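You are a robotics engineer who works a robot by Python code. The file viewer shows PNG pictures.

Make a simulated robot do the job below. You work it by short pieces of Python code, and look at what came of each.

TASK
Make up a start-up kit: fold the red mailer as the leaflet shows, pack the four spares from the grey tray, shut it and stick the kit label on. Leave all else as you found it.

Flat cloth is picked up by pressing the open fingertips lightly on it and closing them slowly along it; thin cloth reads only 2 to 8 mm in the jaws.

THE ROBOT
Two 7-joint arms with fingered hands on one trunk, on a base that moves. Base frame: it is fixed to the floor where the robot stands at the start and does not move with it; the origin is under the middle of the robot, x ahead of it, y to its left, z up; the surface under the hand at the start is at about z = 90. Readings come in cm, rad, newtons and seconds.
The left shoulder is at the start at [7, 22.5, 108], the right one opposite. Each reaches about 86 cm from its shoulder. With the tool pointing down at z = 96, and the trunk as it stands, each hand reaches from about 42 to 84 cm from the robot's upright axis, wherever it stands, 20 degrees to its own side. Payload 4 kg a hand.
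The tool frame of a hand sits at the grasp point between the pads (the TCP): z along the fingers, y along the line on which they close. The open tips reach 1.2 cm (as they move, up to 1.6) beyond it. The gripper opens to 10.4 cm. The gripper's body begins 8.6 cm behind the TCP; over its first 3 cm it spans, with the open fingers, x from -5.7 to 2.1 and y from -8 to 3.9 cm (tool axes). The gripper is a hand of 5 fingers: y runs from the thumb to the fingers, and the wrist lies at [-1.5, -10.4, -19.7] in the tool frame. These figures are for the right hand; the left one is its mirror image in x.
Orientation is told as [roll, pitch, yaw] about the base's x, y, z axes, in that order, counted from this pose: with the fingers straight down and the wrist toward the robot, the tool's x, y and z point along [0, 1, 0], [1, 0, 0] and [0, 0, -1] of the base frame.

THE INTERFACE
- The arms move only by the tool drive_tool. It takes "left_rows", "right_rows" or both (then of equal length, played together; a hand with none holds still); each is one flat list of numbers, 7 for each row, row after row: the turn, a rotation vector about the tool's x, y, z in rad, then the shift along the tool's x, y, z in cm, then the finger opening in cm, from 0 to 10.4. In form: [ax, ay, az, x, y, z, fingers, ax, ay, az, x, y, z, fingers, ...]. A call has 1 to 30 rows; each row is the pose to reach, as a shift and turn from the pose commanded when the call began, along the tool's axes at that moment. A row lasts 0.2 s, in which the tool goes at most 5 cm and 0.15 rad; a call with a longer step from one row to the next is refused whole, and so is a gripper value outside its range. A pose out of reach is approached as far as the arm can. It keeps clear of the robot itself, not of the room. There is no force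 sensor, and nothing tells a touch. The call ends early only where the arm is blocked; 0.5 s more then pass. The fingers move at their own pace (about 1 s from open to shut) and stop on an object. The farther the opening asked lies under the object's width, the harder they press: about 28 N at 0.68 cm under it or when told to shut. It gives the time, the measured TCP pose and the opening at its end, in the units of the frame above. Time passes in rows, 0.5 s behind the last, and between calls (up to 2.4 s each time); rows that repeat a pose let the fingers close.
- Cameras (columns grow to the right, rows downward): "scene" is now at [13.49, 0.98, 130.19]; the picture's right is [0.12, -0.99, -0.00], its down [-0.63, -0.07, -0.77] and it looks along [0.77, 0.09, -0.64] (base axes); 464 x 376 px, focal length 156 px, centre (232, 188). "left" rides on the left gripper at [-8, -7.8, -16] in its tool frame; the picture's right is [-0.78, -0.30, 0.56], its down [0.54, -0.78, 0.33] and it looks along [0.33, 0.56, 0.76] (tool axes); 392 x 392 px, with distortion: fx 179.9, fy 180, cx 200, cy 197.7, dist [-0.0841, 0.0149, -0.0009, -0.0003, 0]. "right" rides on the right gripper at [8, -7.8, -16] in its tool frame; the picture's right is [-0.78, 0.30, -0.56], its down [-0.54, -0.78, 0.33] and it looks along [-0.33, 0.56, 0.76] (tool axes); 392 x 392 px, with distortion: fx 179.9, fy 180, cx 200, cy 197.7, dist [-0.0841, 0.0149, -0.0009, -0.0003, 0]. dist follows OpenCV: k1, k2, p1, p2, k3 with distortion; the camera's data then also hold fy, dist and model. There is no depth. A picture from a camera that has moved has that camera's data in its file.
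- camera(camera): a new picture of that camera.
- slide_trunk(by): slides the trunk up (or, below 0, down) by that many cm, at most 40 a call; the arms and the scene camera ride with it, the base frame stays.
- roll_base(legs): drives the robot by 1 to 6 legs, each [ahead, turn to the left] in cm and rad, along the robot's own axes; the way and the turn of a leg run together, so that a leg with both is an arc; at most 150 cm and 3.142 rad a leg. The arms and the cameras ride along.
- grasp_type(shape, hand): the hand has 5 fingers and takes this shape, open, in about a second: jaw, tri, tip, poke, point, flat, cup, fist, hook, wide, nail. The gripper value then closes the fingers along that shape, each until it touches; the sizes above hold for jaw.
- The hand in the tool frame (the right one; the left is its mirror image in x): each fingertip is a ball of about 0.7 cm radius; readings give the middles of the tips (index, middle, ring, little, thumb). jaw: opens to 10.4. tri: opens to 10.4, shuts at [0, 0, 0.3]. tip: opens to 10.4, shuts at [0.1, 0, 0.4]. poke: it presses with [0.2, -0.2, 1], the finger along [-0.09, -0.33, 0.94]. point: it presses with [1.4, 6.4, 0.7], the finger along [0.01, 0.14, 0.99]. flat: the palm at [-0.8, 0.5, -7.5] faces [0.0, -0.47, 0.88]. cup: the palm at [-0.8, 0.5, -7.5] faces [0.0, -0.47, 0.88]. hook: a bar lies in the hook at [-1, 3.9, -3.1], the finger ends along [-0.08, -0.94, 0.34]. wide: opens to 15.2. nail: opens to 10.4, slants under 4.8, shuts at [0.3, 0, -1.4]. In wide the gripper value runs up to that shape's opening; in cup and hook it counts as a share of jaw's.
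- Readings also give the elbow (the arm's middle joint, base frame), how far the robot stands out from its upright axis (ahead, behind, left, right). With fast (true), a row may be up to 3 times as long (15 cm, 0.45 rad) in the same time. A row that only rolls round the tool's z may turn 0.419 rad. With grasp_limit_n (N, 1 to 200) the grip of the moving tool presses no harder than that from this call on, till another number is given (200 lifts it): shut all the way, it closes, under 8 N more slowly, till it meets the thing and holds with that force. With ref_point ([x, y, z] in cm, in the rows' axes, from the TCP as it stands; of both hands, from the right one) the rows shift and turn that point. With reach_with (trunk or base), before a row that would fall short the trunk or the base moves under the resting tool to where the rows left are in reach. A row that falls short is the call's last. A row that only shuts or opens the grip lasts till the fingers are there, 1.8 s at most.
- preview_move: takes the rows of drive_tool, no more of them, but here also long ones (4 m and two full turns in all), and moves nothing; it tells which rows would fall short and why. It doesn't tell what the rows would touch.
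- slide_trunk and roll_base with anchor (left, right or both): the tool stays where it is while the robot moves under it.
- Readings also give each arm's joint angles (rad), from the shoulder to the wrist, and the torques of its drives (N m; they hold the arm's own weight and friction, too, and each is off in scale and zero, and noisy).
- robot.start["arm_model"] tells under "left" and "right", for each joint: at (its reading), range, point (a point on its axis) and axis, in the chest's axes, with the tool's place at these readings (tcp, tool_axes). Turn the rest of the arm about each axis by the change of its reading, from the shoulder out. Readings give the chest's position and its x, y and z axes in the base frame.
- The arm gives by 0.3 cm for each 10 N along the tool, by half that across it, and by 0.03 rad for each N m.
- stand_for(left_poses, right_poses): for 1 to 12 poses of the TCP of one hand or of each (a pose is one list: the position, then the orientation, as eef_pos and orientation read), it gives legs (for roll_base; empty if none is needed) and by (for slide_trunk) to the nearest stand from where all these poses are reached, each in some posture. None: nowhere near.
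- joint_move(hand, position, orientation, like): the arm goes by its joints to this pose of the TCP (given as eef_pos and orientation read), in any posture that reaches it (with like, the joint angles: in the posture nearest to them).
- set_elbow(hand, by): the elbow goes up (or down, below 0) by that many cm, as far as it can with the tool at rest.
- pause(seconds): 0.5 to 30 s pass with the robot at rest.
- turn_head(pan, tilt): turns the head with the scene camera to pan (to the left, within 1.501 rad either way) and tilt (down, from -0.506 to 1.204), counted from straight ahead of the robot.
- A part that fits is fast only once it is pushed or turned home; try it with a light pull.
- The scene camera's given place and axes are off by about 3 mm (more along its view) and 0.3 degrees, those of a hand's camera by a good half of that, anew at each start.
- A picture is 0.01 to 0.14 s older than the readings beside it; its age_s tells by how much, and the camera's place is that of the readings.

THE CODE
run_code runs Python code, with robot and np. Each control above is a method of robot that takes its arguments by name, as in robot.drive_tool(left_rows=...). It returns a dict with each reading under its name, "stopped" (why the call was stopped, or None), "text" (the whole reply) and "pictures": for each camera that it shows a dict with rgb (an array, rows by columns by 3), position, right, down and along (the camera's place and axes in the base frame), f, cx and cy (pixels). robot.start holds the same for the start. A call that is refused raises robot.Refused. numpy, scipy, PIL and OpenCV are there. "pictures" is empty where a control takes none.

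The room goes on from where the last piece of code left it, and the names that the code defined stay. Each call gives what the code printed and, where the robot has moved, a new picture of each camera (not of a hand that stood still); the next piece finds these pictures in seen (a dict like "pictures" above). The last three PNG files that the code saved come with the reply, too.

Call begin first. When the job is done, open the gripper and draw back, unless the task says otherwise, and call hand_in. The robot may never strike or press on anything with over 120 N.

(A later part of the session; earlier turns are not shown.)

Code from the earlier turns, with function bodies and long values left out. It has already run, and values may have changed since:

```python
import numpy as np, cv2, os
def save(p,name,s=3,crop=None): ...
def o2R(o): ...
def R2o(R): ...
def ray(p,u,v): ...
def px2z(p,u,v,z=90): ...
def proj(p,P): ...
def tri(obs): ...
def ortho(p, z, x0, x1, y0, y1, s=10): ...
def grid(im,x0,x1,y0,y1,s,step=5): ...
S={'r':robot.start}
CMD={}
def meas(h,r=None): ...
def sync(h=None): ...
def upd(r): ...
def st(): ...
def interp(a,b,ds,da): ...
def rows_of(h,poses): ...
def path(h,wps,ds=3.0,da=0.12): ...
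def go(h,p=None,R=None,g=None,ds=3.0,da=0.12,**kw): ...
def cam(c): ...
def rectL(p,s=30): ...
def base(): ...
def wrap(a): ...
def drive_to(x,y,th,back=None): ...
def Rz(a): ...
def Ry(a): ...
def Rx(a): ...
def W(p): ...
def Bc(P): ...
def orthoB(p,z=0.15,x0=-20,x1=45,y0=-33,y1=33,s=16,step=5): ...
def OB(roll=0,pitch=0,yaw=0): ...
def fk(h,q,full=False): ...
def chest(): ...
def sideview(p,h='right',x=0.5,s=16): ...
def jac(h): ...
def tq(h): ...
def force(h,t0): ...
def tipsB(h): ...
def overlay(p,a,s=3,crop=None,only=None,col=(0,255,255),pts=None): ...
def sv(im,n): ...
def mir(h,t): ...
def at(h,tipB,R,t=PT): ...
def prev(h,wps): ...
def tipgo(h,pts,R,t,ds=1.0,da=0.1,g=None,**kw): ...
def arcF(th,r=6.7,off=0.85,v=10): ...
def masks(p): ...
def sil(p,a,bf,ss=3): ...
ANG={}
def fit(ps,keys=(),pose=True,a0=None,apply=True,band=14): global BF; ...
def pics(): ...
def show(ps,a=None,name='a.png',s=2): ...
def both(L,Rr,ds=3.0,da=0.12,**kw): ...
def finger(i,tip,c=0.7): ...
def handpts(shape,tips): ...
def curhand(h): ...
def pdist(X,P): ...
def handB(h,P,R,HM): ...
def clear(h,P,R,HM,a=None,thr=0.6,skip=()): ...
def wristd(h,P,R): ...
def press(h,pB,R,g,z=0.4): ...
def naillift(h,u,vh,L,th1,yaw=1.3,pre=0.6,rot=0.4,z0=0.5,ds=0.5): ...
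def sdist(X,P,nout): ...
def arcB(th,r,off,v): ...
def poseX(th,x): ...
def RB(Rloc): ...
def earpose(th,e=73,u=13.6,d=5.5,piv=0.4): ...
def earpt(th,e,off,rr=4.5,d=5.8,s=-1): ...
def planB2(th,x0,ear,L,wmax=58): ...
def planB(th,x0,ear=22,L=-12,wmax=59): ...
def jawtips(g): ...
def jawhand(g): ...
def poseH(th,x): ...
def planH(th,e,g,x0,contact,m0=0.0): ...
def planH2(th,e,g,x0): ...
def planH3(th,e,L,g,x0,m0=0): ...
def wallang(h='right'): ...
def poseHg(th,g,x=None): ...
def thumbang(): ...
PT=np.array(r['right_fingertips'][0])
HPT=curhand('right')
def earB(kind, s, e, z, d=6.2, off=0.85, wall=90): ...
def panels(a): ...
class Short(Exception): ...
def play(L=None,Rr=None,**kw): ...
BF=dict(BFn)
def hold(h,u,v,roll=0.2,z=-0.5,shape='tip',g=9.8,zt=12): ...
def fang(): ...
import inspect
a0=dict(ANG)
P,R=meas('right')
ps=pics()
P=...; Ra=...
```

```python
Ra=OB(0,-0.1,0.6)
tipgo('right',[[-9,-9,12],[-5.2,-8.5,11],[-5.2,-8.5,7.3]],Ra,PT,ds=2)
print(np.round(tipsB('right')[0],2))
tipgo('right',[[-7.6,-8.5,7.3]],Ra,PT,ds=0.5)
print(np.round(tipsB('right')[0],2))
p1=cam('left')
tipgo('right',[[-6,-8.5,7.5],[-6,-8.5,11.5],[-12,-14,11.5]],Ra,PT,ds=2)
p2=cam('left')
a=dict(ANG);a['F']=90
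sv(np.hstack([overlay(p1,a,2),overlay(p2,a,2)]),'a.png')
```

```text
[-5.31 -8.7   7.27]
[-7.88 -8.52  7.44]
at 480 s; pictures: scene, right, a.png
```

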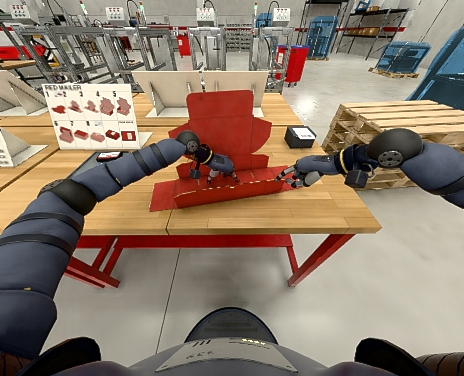

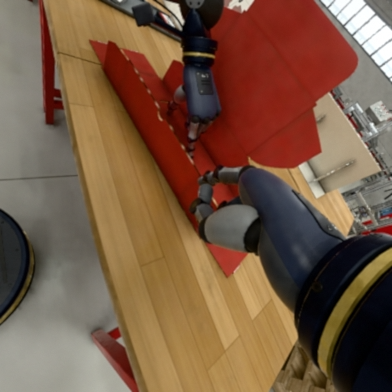

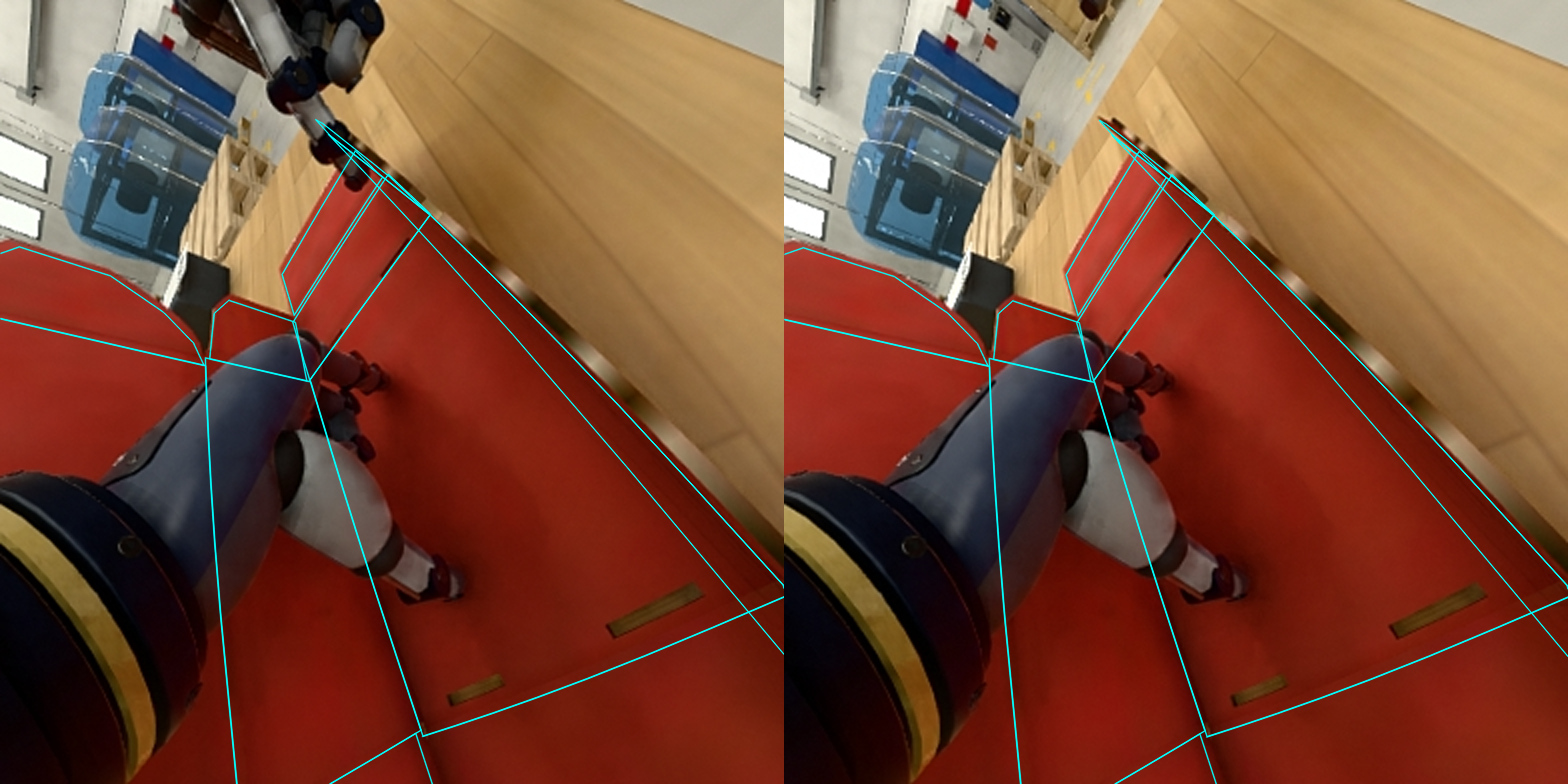

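```python
ANG['F']=87
SEQF=[(-12,1.7,0.7),(10,1.7,0.8),(25,1.7,0.9),(40,1.7,1.0),(55,1.7,1.1),(70,1.8,1.2),(85,1.9,1.3),(98,1.9,1.4),(110,1.8,1.45),(123,1.5,1.5),(136,1.2,1.55)]
for e,z,yw in SEQF:
    Ra=OB(0,-0.3,yw);P=at('right',earB(-1,-1,e,z),Ra)
    a=dict(ANG);a['EFr']=max(e,0);a['F']=90
    print(e,np.round(earB(-1,-1,e,z),1),wristd('right',P,Ra),clear('right',P,Ra,HPT,a))
Ra=OB(0,-0.3,0.7);p0=earB(-1,-1,-12,1.7)
tipgo('right',[[-12,-18,8],p0+[-1,0,0.5],p0],Ra,PT,ds=2)
print(np.round(tipsB('right')[0],1),p0)
seq=SEQF[1:5]
tipgo('right',[earB(-1,-1,e,z) for e,z,y in seq],[OB(0,-0.3,y) for e,z,y in seq],PT,ds=0.7)
print(np.round(tipsB('right')[0],1))
a=dict(ANG);a['EFr']=55;a['F']=90
ps=pics();show(ps,a)
```

```text
-12 [-10.2 -17.9   1.7] 37.8 
10 [ -7.8 -18.3   1.7] 42.1 EFr/idxD:0.2 EFr/idxM:0.2
25 [ -6.2 -18.    1.7] 45.4 EFr/idxD:0.2 EFr/idxM:0.2
40 [ -4.7 -17.3   1.7] 48.5 EFr/idxD:0.2 EFr/idxM:0.2
55 [ -3.5 -16.3   1.7] 51.2 EFr/idxD:0.2 EFr/idxM:0.3
70 [ -2.5 -15.    1.8] 53.6 EFr/idxD:0.2 EFr/idxM:0.3
85 [ -1.9 -13.4   1.9] 55.5 EFr/idxD:0.2 EFr/idxM:0.2
98 [ -1.8 -12.    1.9] 57.2 EFr/idxD:0.2 EFr/idxM:0.2
110 [ -1.9 -10.7   1.8] 57.7 EFr/idxD:0.1 EFr/idxM:0.2
123 [-2.4 -9.4  1.5] 57.9 EFr/idxD:0.1 EFr/idxM:0.2 base/idxD:0.6
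136 [-3.1 -8.2  1.2] 57.8 EFr/idxD:0.1 EFr/idxM:0.2 base/idxD:0.3 table/idxD:0.5
[-10.1 -18.1   1.3] [-10.17047794 -17.93779019   1.7       ]
[ -3.8 -16.3   1.8]
at 485 s; pictures: scene, right, a.png
```

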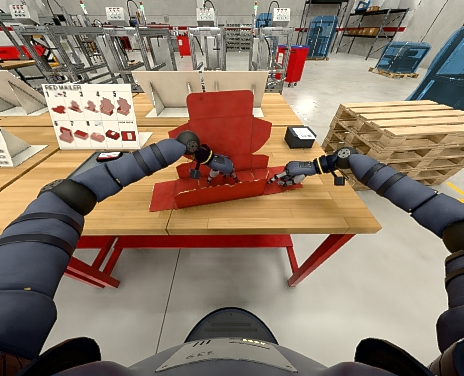

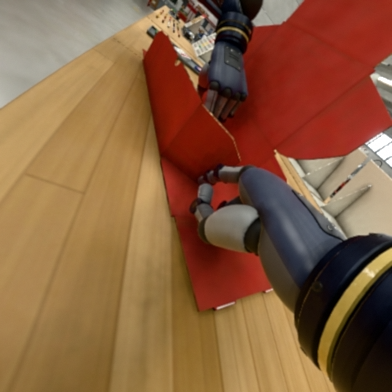

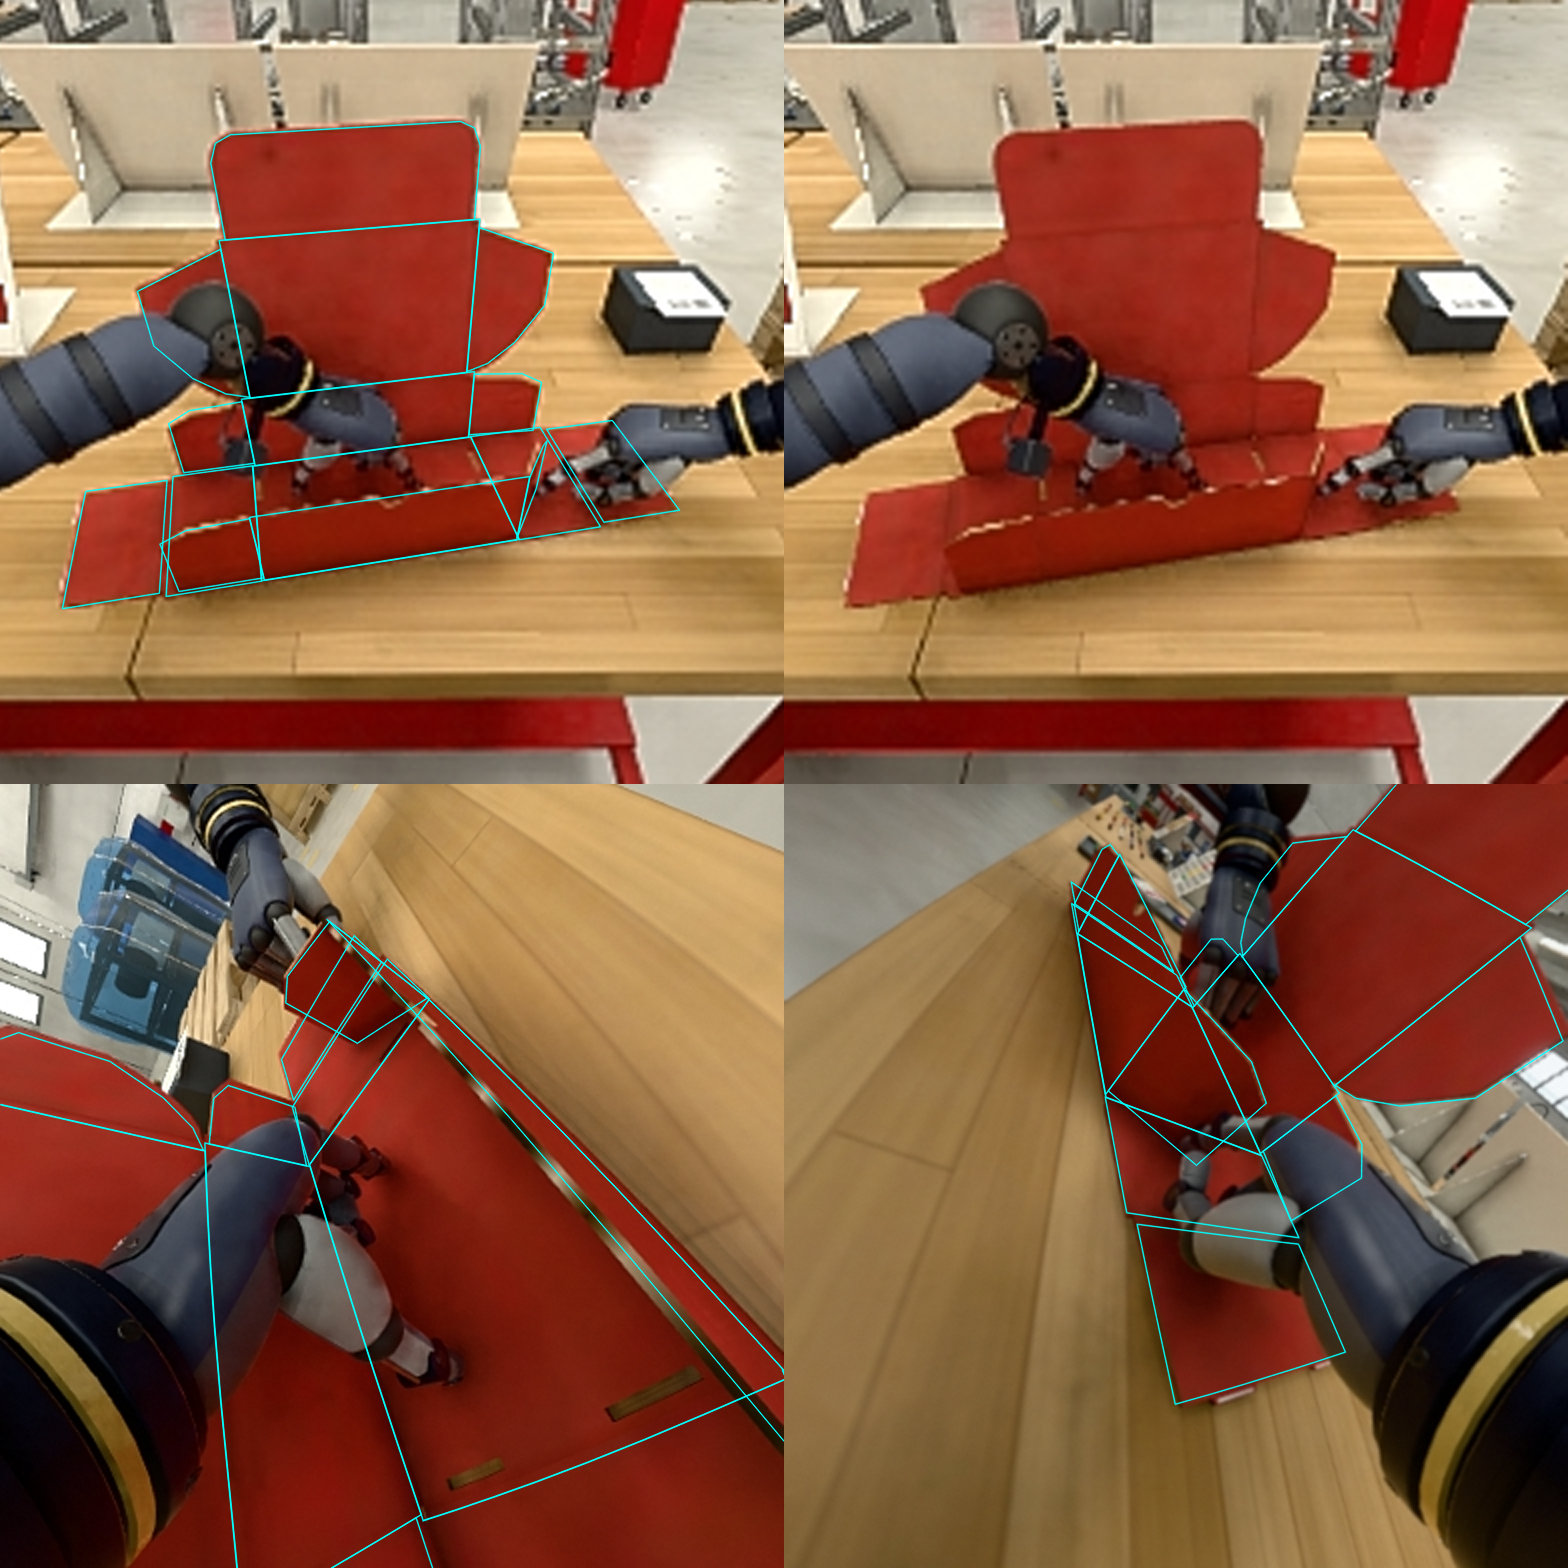

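```python
seq=SEQF[5:-1]+[(138,1.25,1.55)]
tipgo('right',[earB(-1,-1,e,z) for e,z,y in seq],[OB(0,-0.3,y) for e,z,y in seq],PT,ds=0.7)
print(np.round(tipsB('right')[0],1),earB(-1,-1,138,1.25))
p1=cam('left');p2=cam('right')
seq=[(120,1.6,1.5),(100,1.9,1.45),(80,2.2,1.4),(65,3,1.3)]
tipgo('right',[earB(-1,-1,e,z) for e,z,y in seq]+[[-3,-19,6]],[OB(0,-0.3,y) for e,z,y in seq]+[OB(0,-0.3,1.2)],PT,ds=1.2)
a=dict(ANG);a['EFr']=138;a['F']=90
sv(np.hstack([overlay(p1,a,2),overlay(p2,a,2)]),'b.png')
a['EFr']=90
ps=pics();show(ps,a)
```

```text
[-3.3 -8.2  1.3] [-3.26971714 -8.0112631   1.25      ]
at 493 s; pictures: scene, right, b.png, a.png
```

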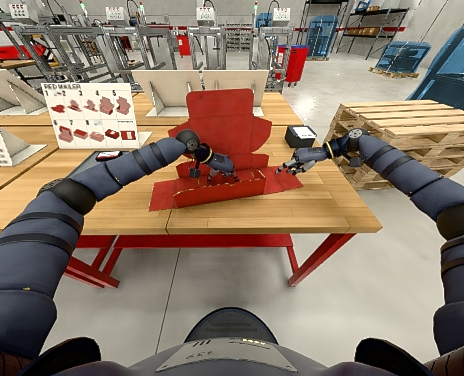

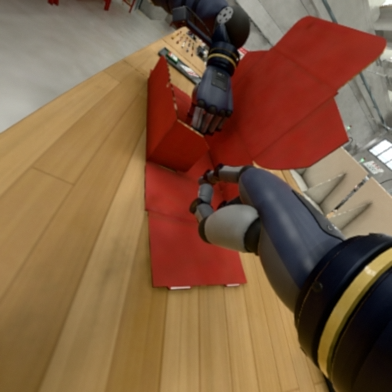

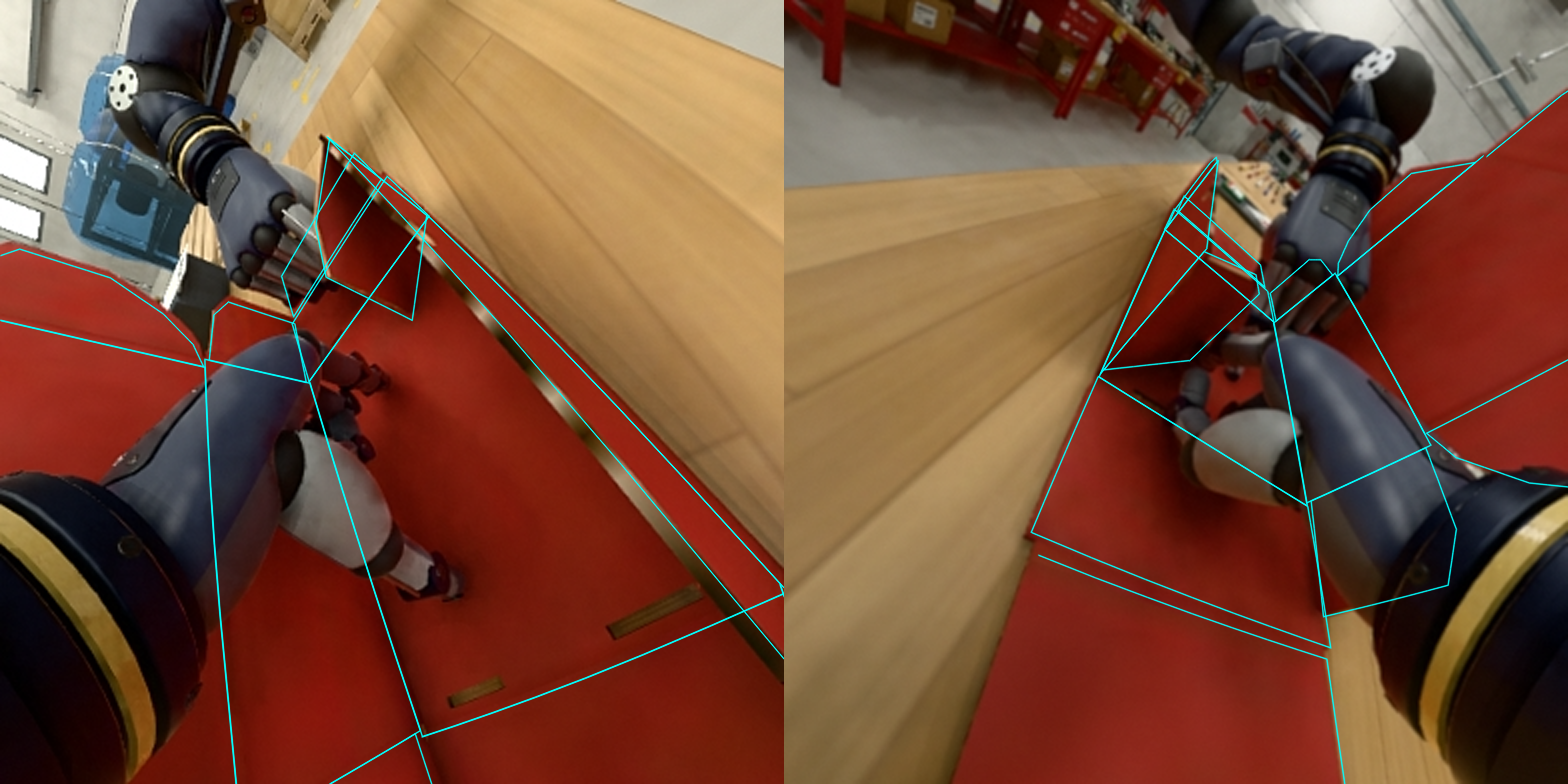

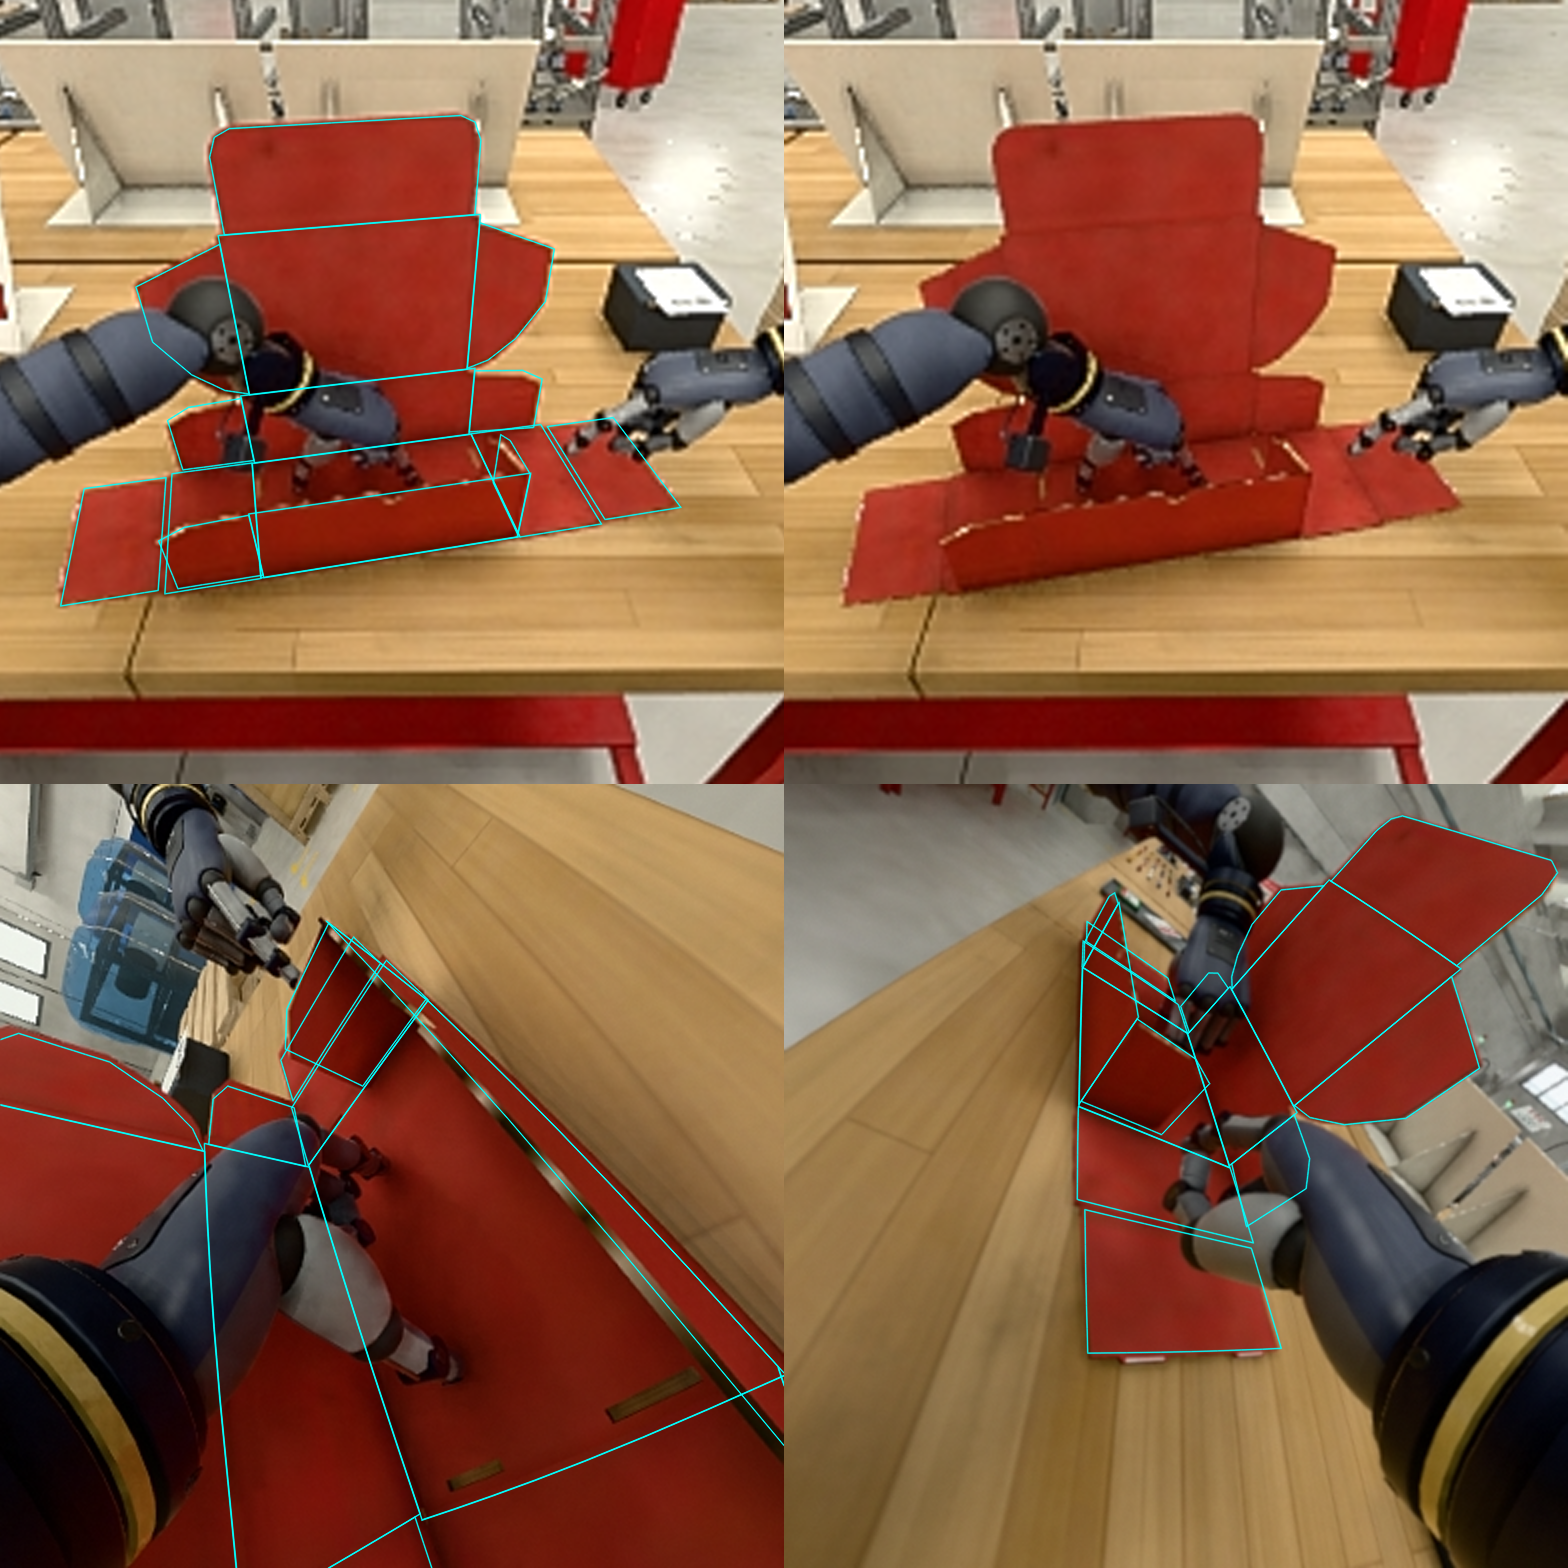

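```python
ANG.update({'EFr':92,'F':90})
def homepose(h,x=43,y=20,z=110):
    s=1 if h=='left' else -1;b=base()
    return np.array([b[0],b[1],0])+Rz(b[2])@np.array([x,s*y,z]),Rz(b[2])@o2R([0,-0.15,-s*0.8])
def toB(u,v,th):
    p=W([u,v,0]);drive_to(p[0],p[1],BF['a']+th)
def robB(): return np.round([*Bc([*base()[:2],90])[:2],base()[2]-BF['a']],2)
go('left',W([1.5,1.5,3]),ds=1.5);sync()
go('left',W([-1,1.5,15]))
for h in ('left','right'): print(wristd(h,*homepose(h)),Bc(homepose(h)[0]))
P,R=CMD['right'][:2]
both([homepose('left')],[(P+[-2,0,10],R),homepose('right')])
toB(-58,1,0.0)
print(robB());st()
ps=pics();fit([ps[0]],keys=('B',));show(ps)
```

```text
32.6 [-11.00771472  21.0730074   20.        ]
32.4 [-19.30698531 -18.05654802  20.        ]
[-5.833e+01  1.460e+00  1.000e-02]
left [45.54, 40.79, 110.21] [-0.004, -0.151, -0.805] w 9.12 tip q [1.651, 1.269, -1.101, 2.19, 1.78, -1.21, 0.201] el [21.11, 74.34, 115.11]
right [45.37, 0.63, 109.79] [0.002, -0.157, 0.791] w 9.59 point q [1.759, 1.302, -1.237, 2.217, 1.784, -1.154, 0.206] el [19.98, -33.15, 115.83]
t 508.6 base [2.25, 21.13, -0.001] chest [2.5, 20.91, 113.15]
fit [60.55 19.   90.  ] -0.018 {'F': 90, 'EBr': 6, 'B': 87, 'L': 1, 'EFr': 92} cost 222
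at 509 s; pictures: scene, right, left, a.png
```

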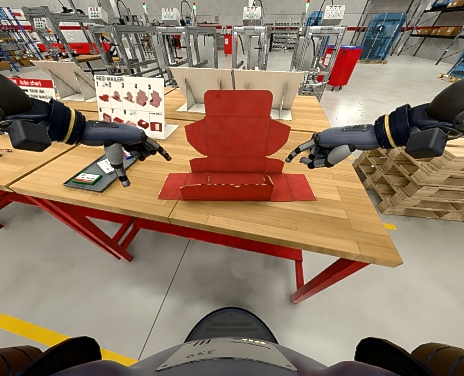

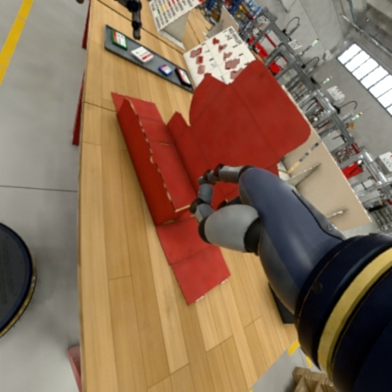

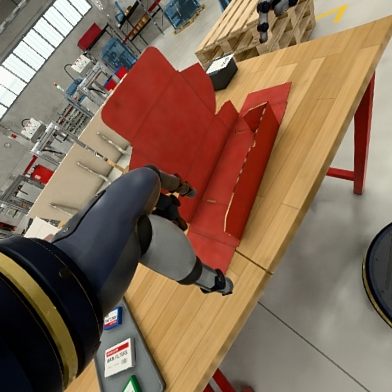

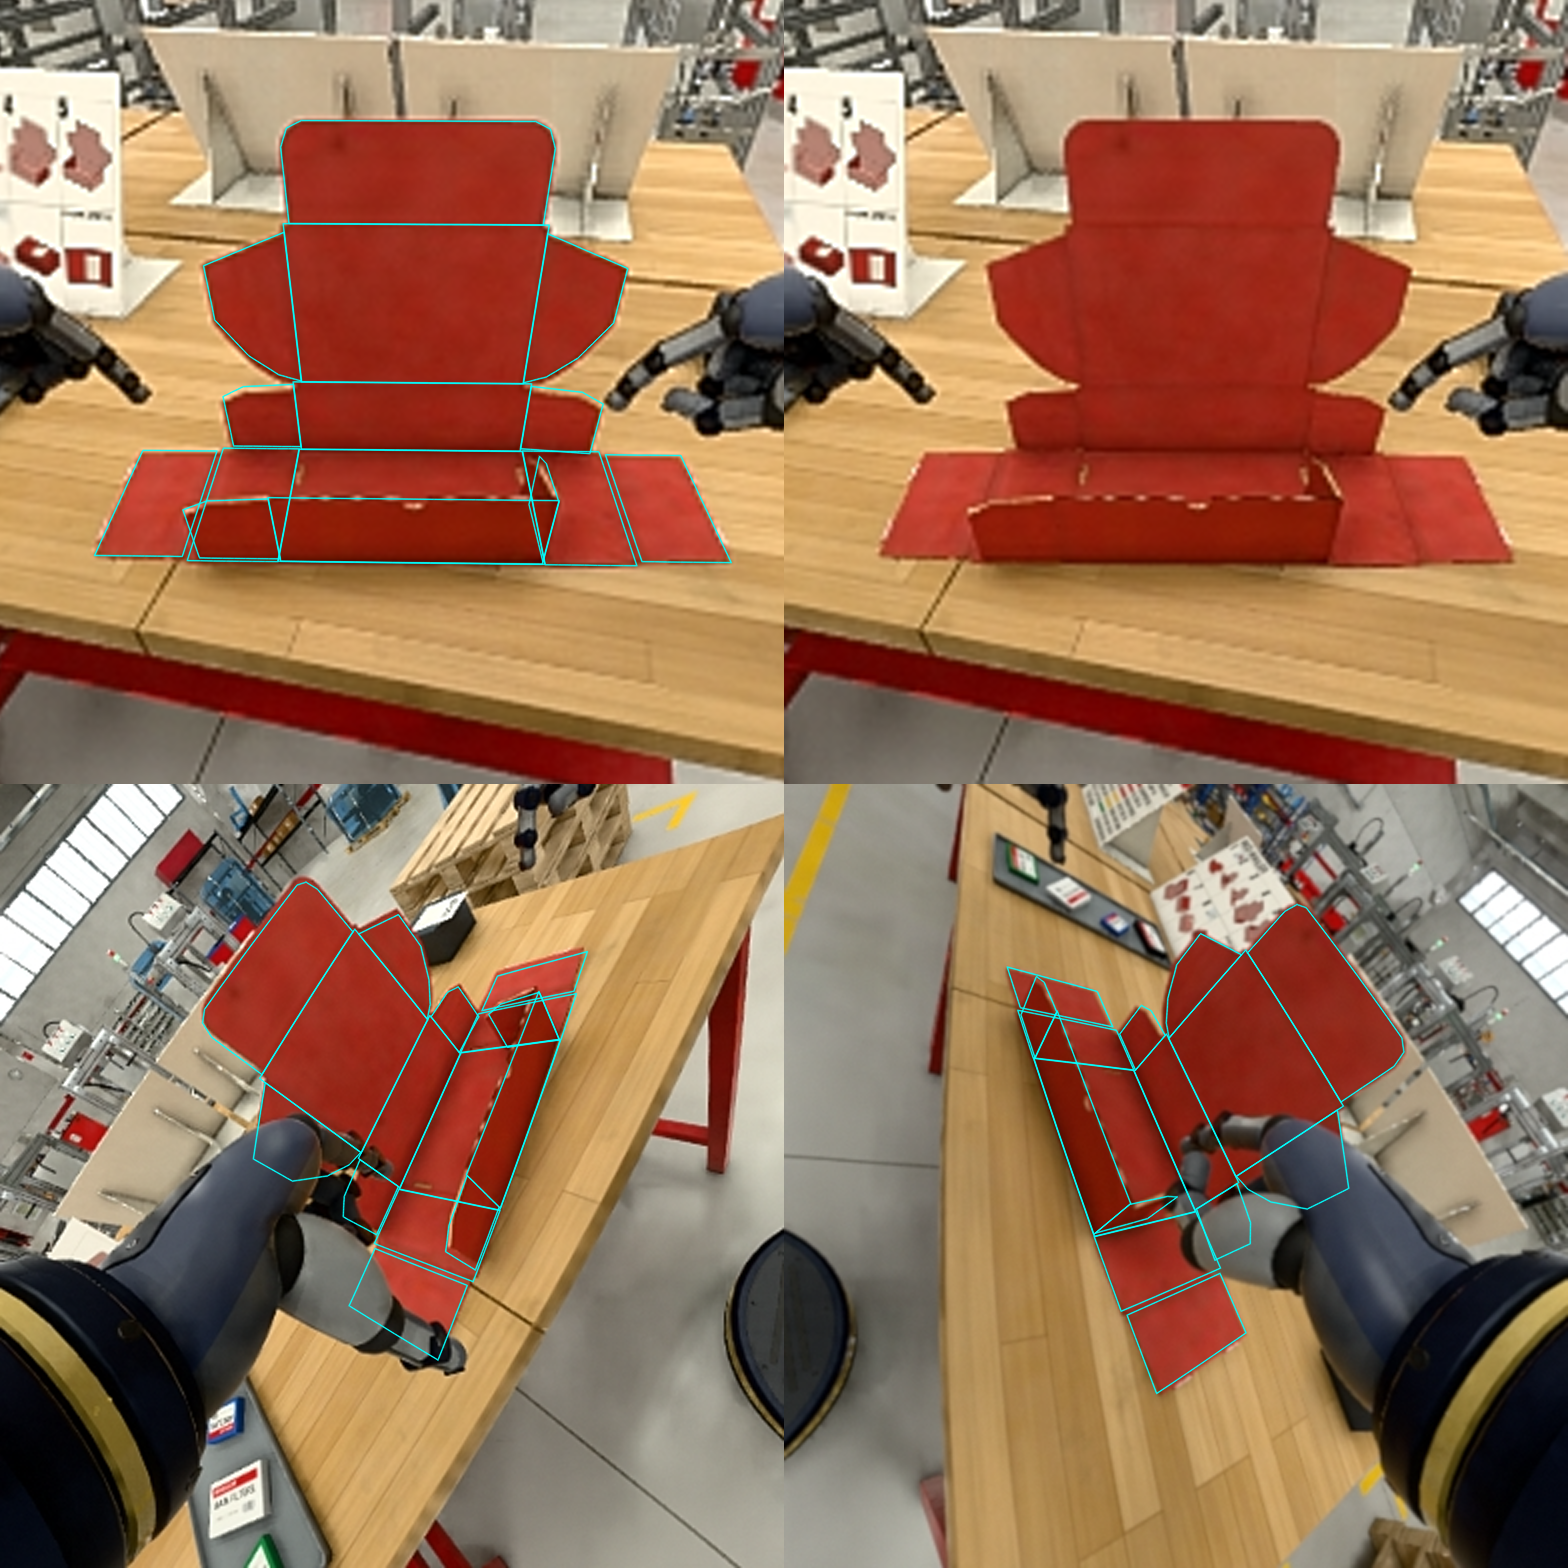

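```python
upd(robot.grasp_type(shape='tip',hand='right'));upd(robot.grasp_type(shape='point',hand='left'));sync()
CMD['right'][2]=9.8
go('right',g=9.8)
HT=curhand('right')
Rh=RB(Ry(-0.2))@OB(0,0,1.57)
print(wristd('right',W([2,-0.5,0.9]),Rh),clear('right',W([2,-0.5,0.9]),Rh,HT,thr=1.5))
for e,z,yw in SEQF:
    Ra=OB(0,-0.3,-yw);P=at('left',earB(-1,1,e,z),Ra)
    a=dict(ANG);a['EFl']=max(e,0);a['F']=90
    print(e,np.round(earB(-1,1,e,z),1),wristd('left',P,Ra),clear('left',P,Ra,HPT,a))
print(S['r']['left_fingertips'],PT)
```

```text
51.4 base/idxD:-0.4 base/thD:-0.4 table/idxD:-0.2 table/thD:-0.2 base/idxM:1.2 table/idxM:1.4
-12 [-10.2  17.9   1.7] 29.4 
10 [-7.8 18.3  1.7] 33.7 EFl/idxD:0.2 EFl/idxM:0.2
25 [-6.2 18.   1.7] 37.1 EFl/idxD:0.2 EFl/idxM:0.2
40 [-4.7 17.3  1.7] 40.4 EFl/idxD:0.2 EFl/idxM:0.2
55 [-3.5 16.3  1.7] 43.4 EFl/idxD:0.2 EFl/idxM:0.3
70 [-2.5 15.   1.8] 46.0 EFl/idxD:0.2 EFl/idxM:0.3
85 [-1.9 13.4  1.9] 48.3 EFl/idxD:0.2 EFl/idxM:0.2
98 [-1.8 12.   1.9] 50.3 EFl/idxD:0.2 EFl/idxM:0.2
110 [-1.9 10.7  1.8] 51.0 EFl/idxD:0.1 EFl/idxM:0.2
123 [-2.4  9.4  1.5] 51.4 EFl/idxD:0.1 EFl/idxM:0.2 base/idxD:0.6
136 [-3.1  8.2  1.2] 51.6 EFl/idxD:0.1 EFl/idxM:0.2 base/idxD:0.3 table/idxD:0.5
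[[-1.41, 6.35, -0.09], [0.99, -0.71, -5.88], [2.52, -0.94, -6.42], [3.7, -0.96, -6.61], [-1.8, 3.01, -2.7]] [1.38 6.23 0.05]
at 515 s; pictures: scene, left
```

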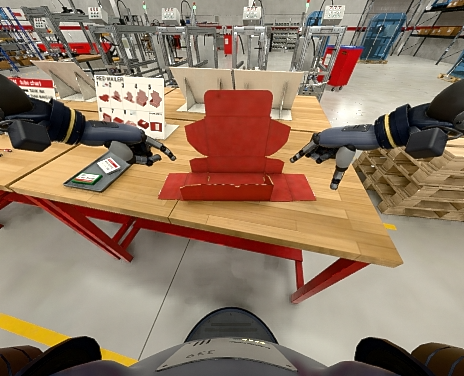

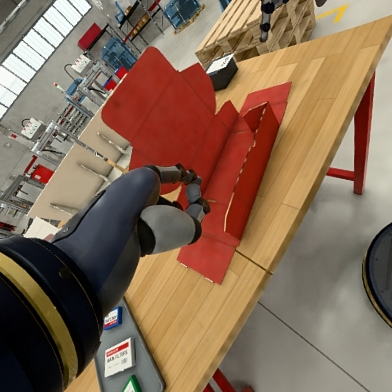

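```python
hold('right',2,-0.5,zt=15)
Ra=OB(0,-0.3,-0.7);p0=earB(-1,1,-12,1.9)
tipgo('left',[[-12.5,18,12],p0+[-1,0,0.5],p0],Ra,PT,ds=2)
print(np.round(tipsB('left')[0],1),p0)
seq=SEQF[1:5]
tipgo('left',[earB(-1,1,e,z) for e,z,y in seq],[OB(0,-0.3,-y) for e,z,y in seq],PT,ds=0.7)
print(np.round(tipsB('left')[0],1))
a=dict(ANG);a['EFl']=55;a['F']=90
ps=pics();show(ps,a)
```

```text
right err [-0.13  0.06  1.66] 0.017
hold [-6.6 -3.8 25.6] [[2.0, 5.1, 1.0], [2.1, -6.3, 0.9]]
[-9.9 18.1  2.1] [-10.17047794  17.93779019   1.9       ]
[-3.3 16.4  1.9]
at 528 s; pictures: scene, right, left, a.png
```

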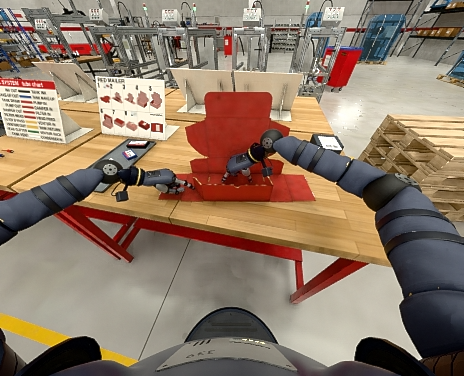

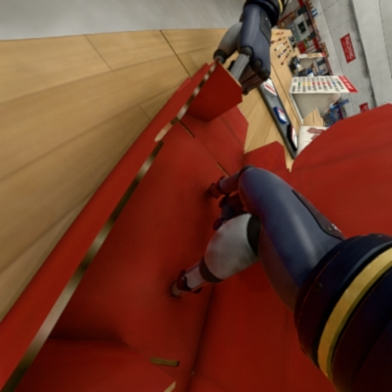

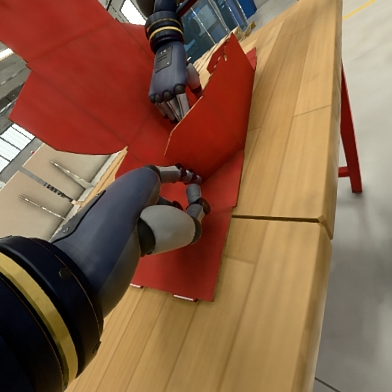

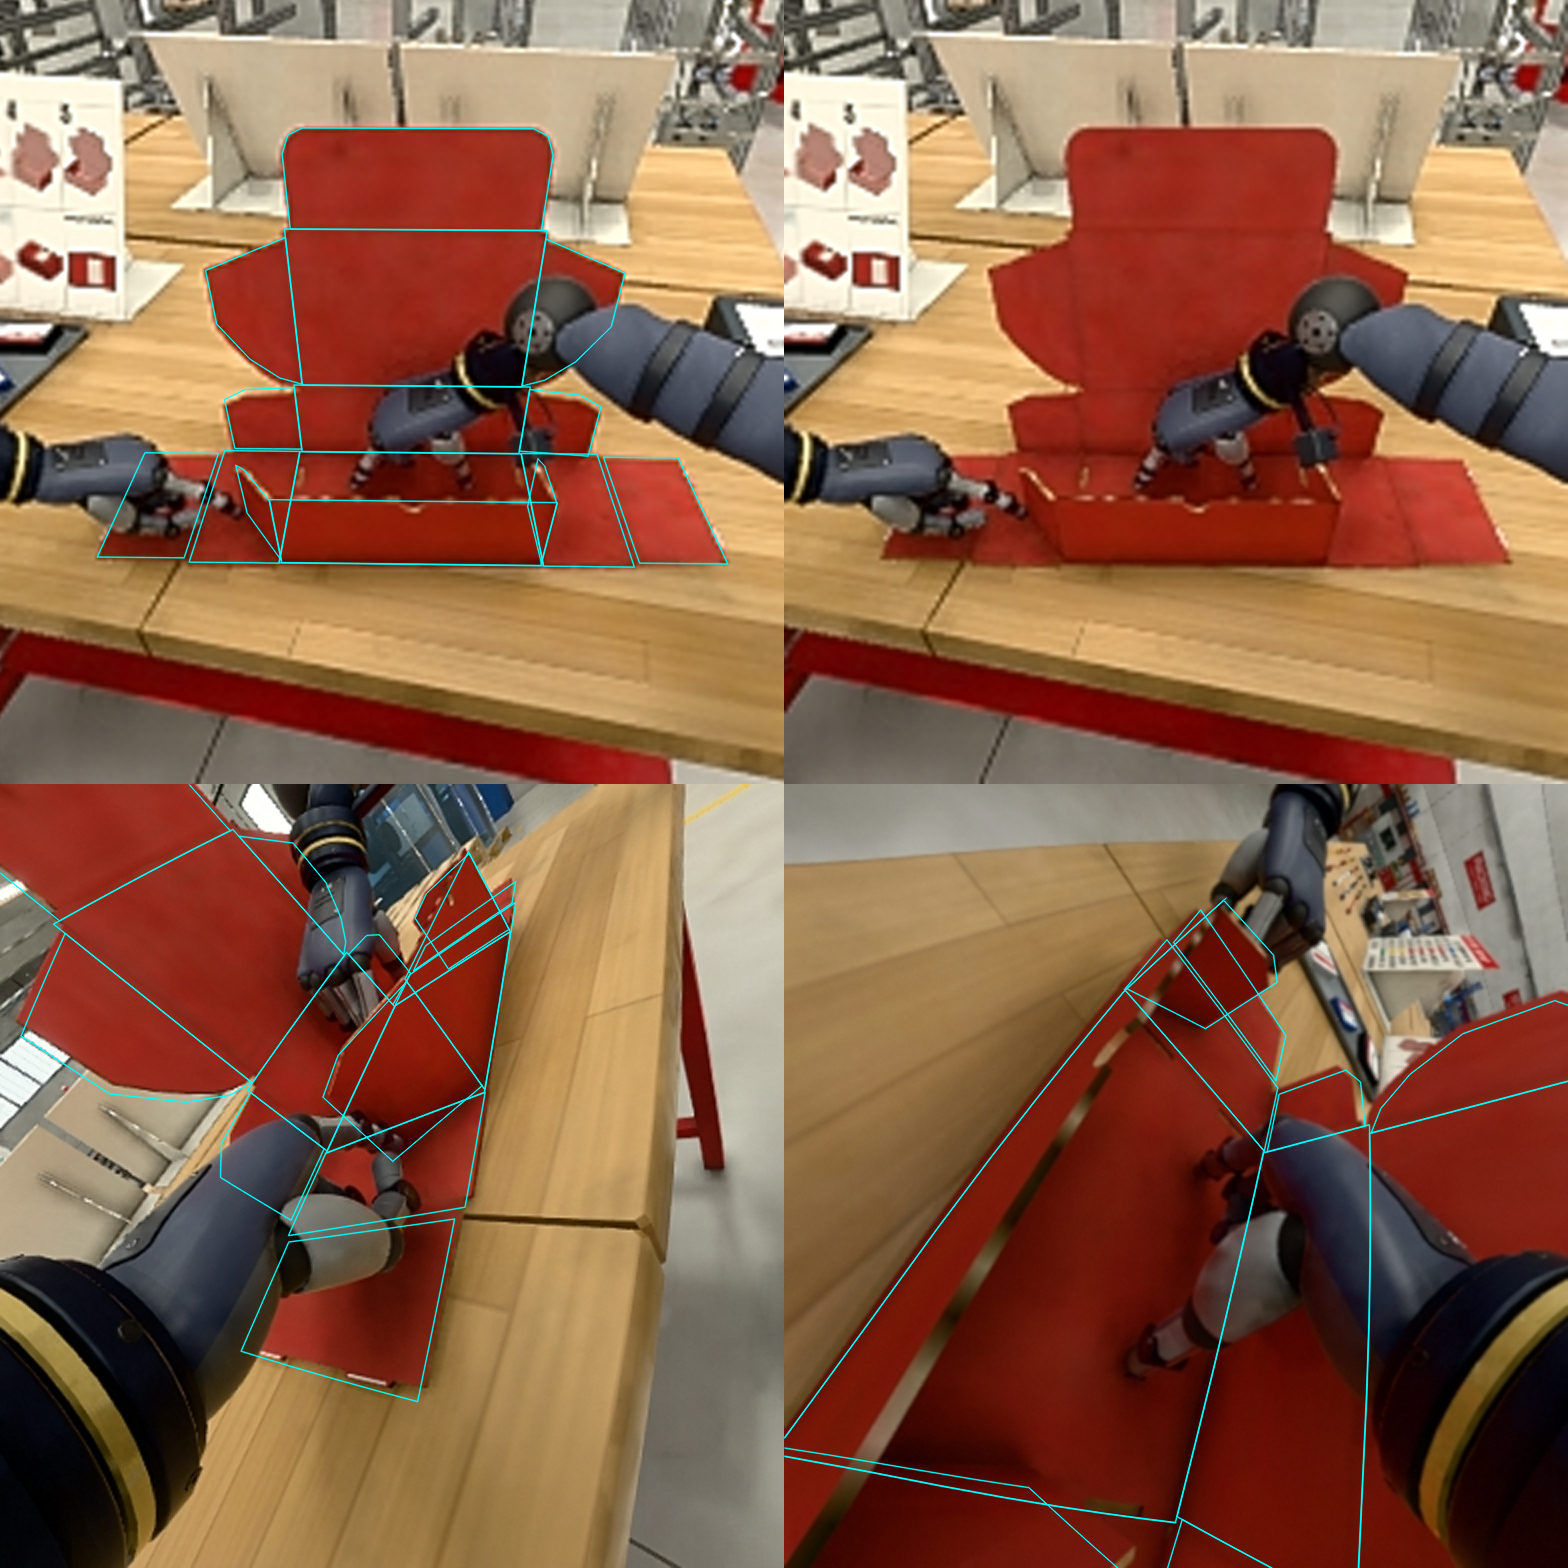

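```python
BF['o']=np.array([60.55,18.8,90.])
seq=SEQF[5:-1]+[(138,1.25,1.55)]
tipgo('left',[earB(-1,1,e,z) for e,z,y in seq],[OB(0,-0.3,-y) for e,z,y in seq],PT,ds=0.7)
print(np.round(tipsB('left')[0],1),earB(-1,1,138,1.25))
seq=[(120,1.6,1.5),(100,1.9,1.45),(80,2.2,1.4),(65,3,1.3)]
tipgo('left',[earB(-1,1,e,z) for e,z,y in seq]+[[-3,19,6]],[OB(0,-0.3,-y) for e,z,y in seq]+[OB(0,-0.3,-1.2)],PT,ds=1.2)
ANG['EFl']=91
ps=pics();show(ps)
```

```text
[-3.1  8.2  1.4] [-3.26971714  8.0112631   1.25      ]
at 535 s; pictures: scene, left, a.png
```

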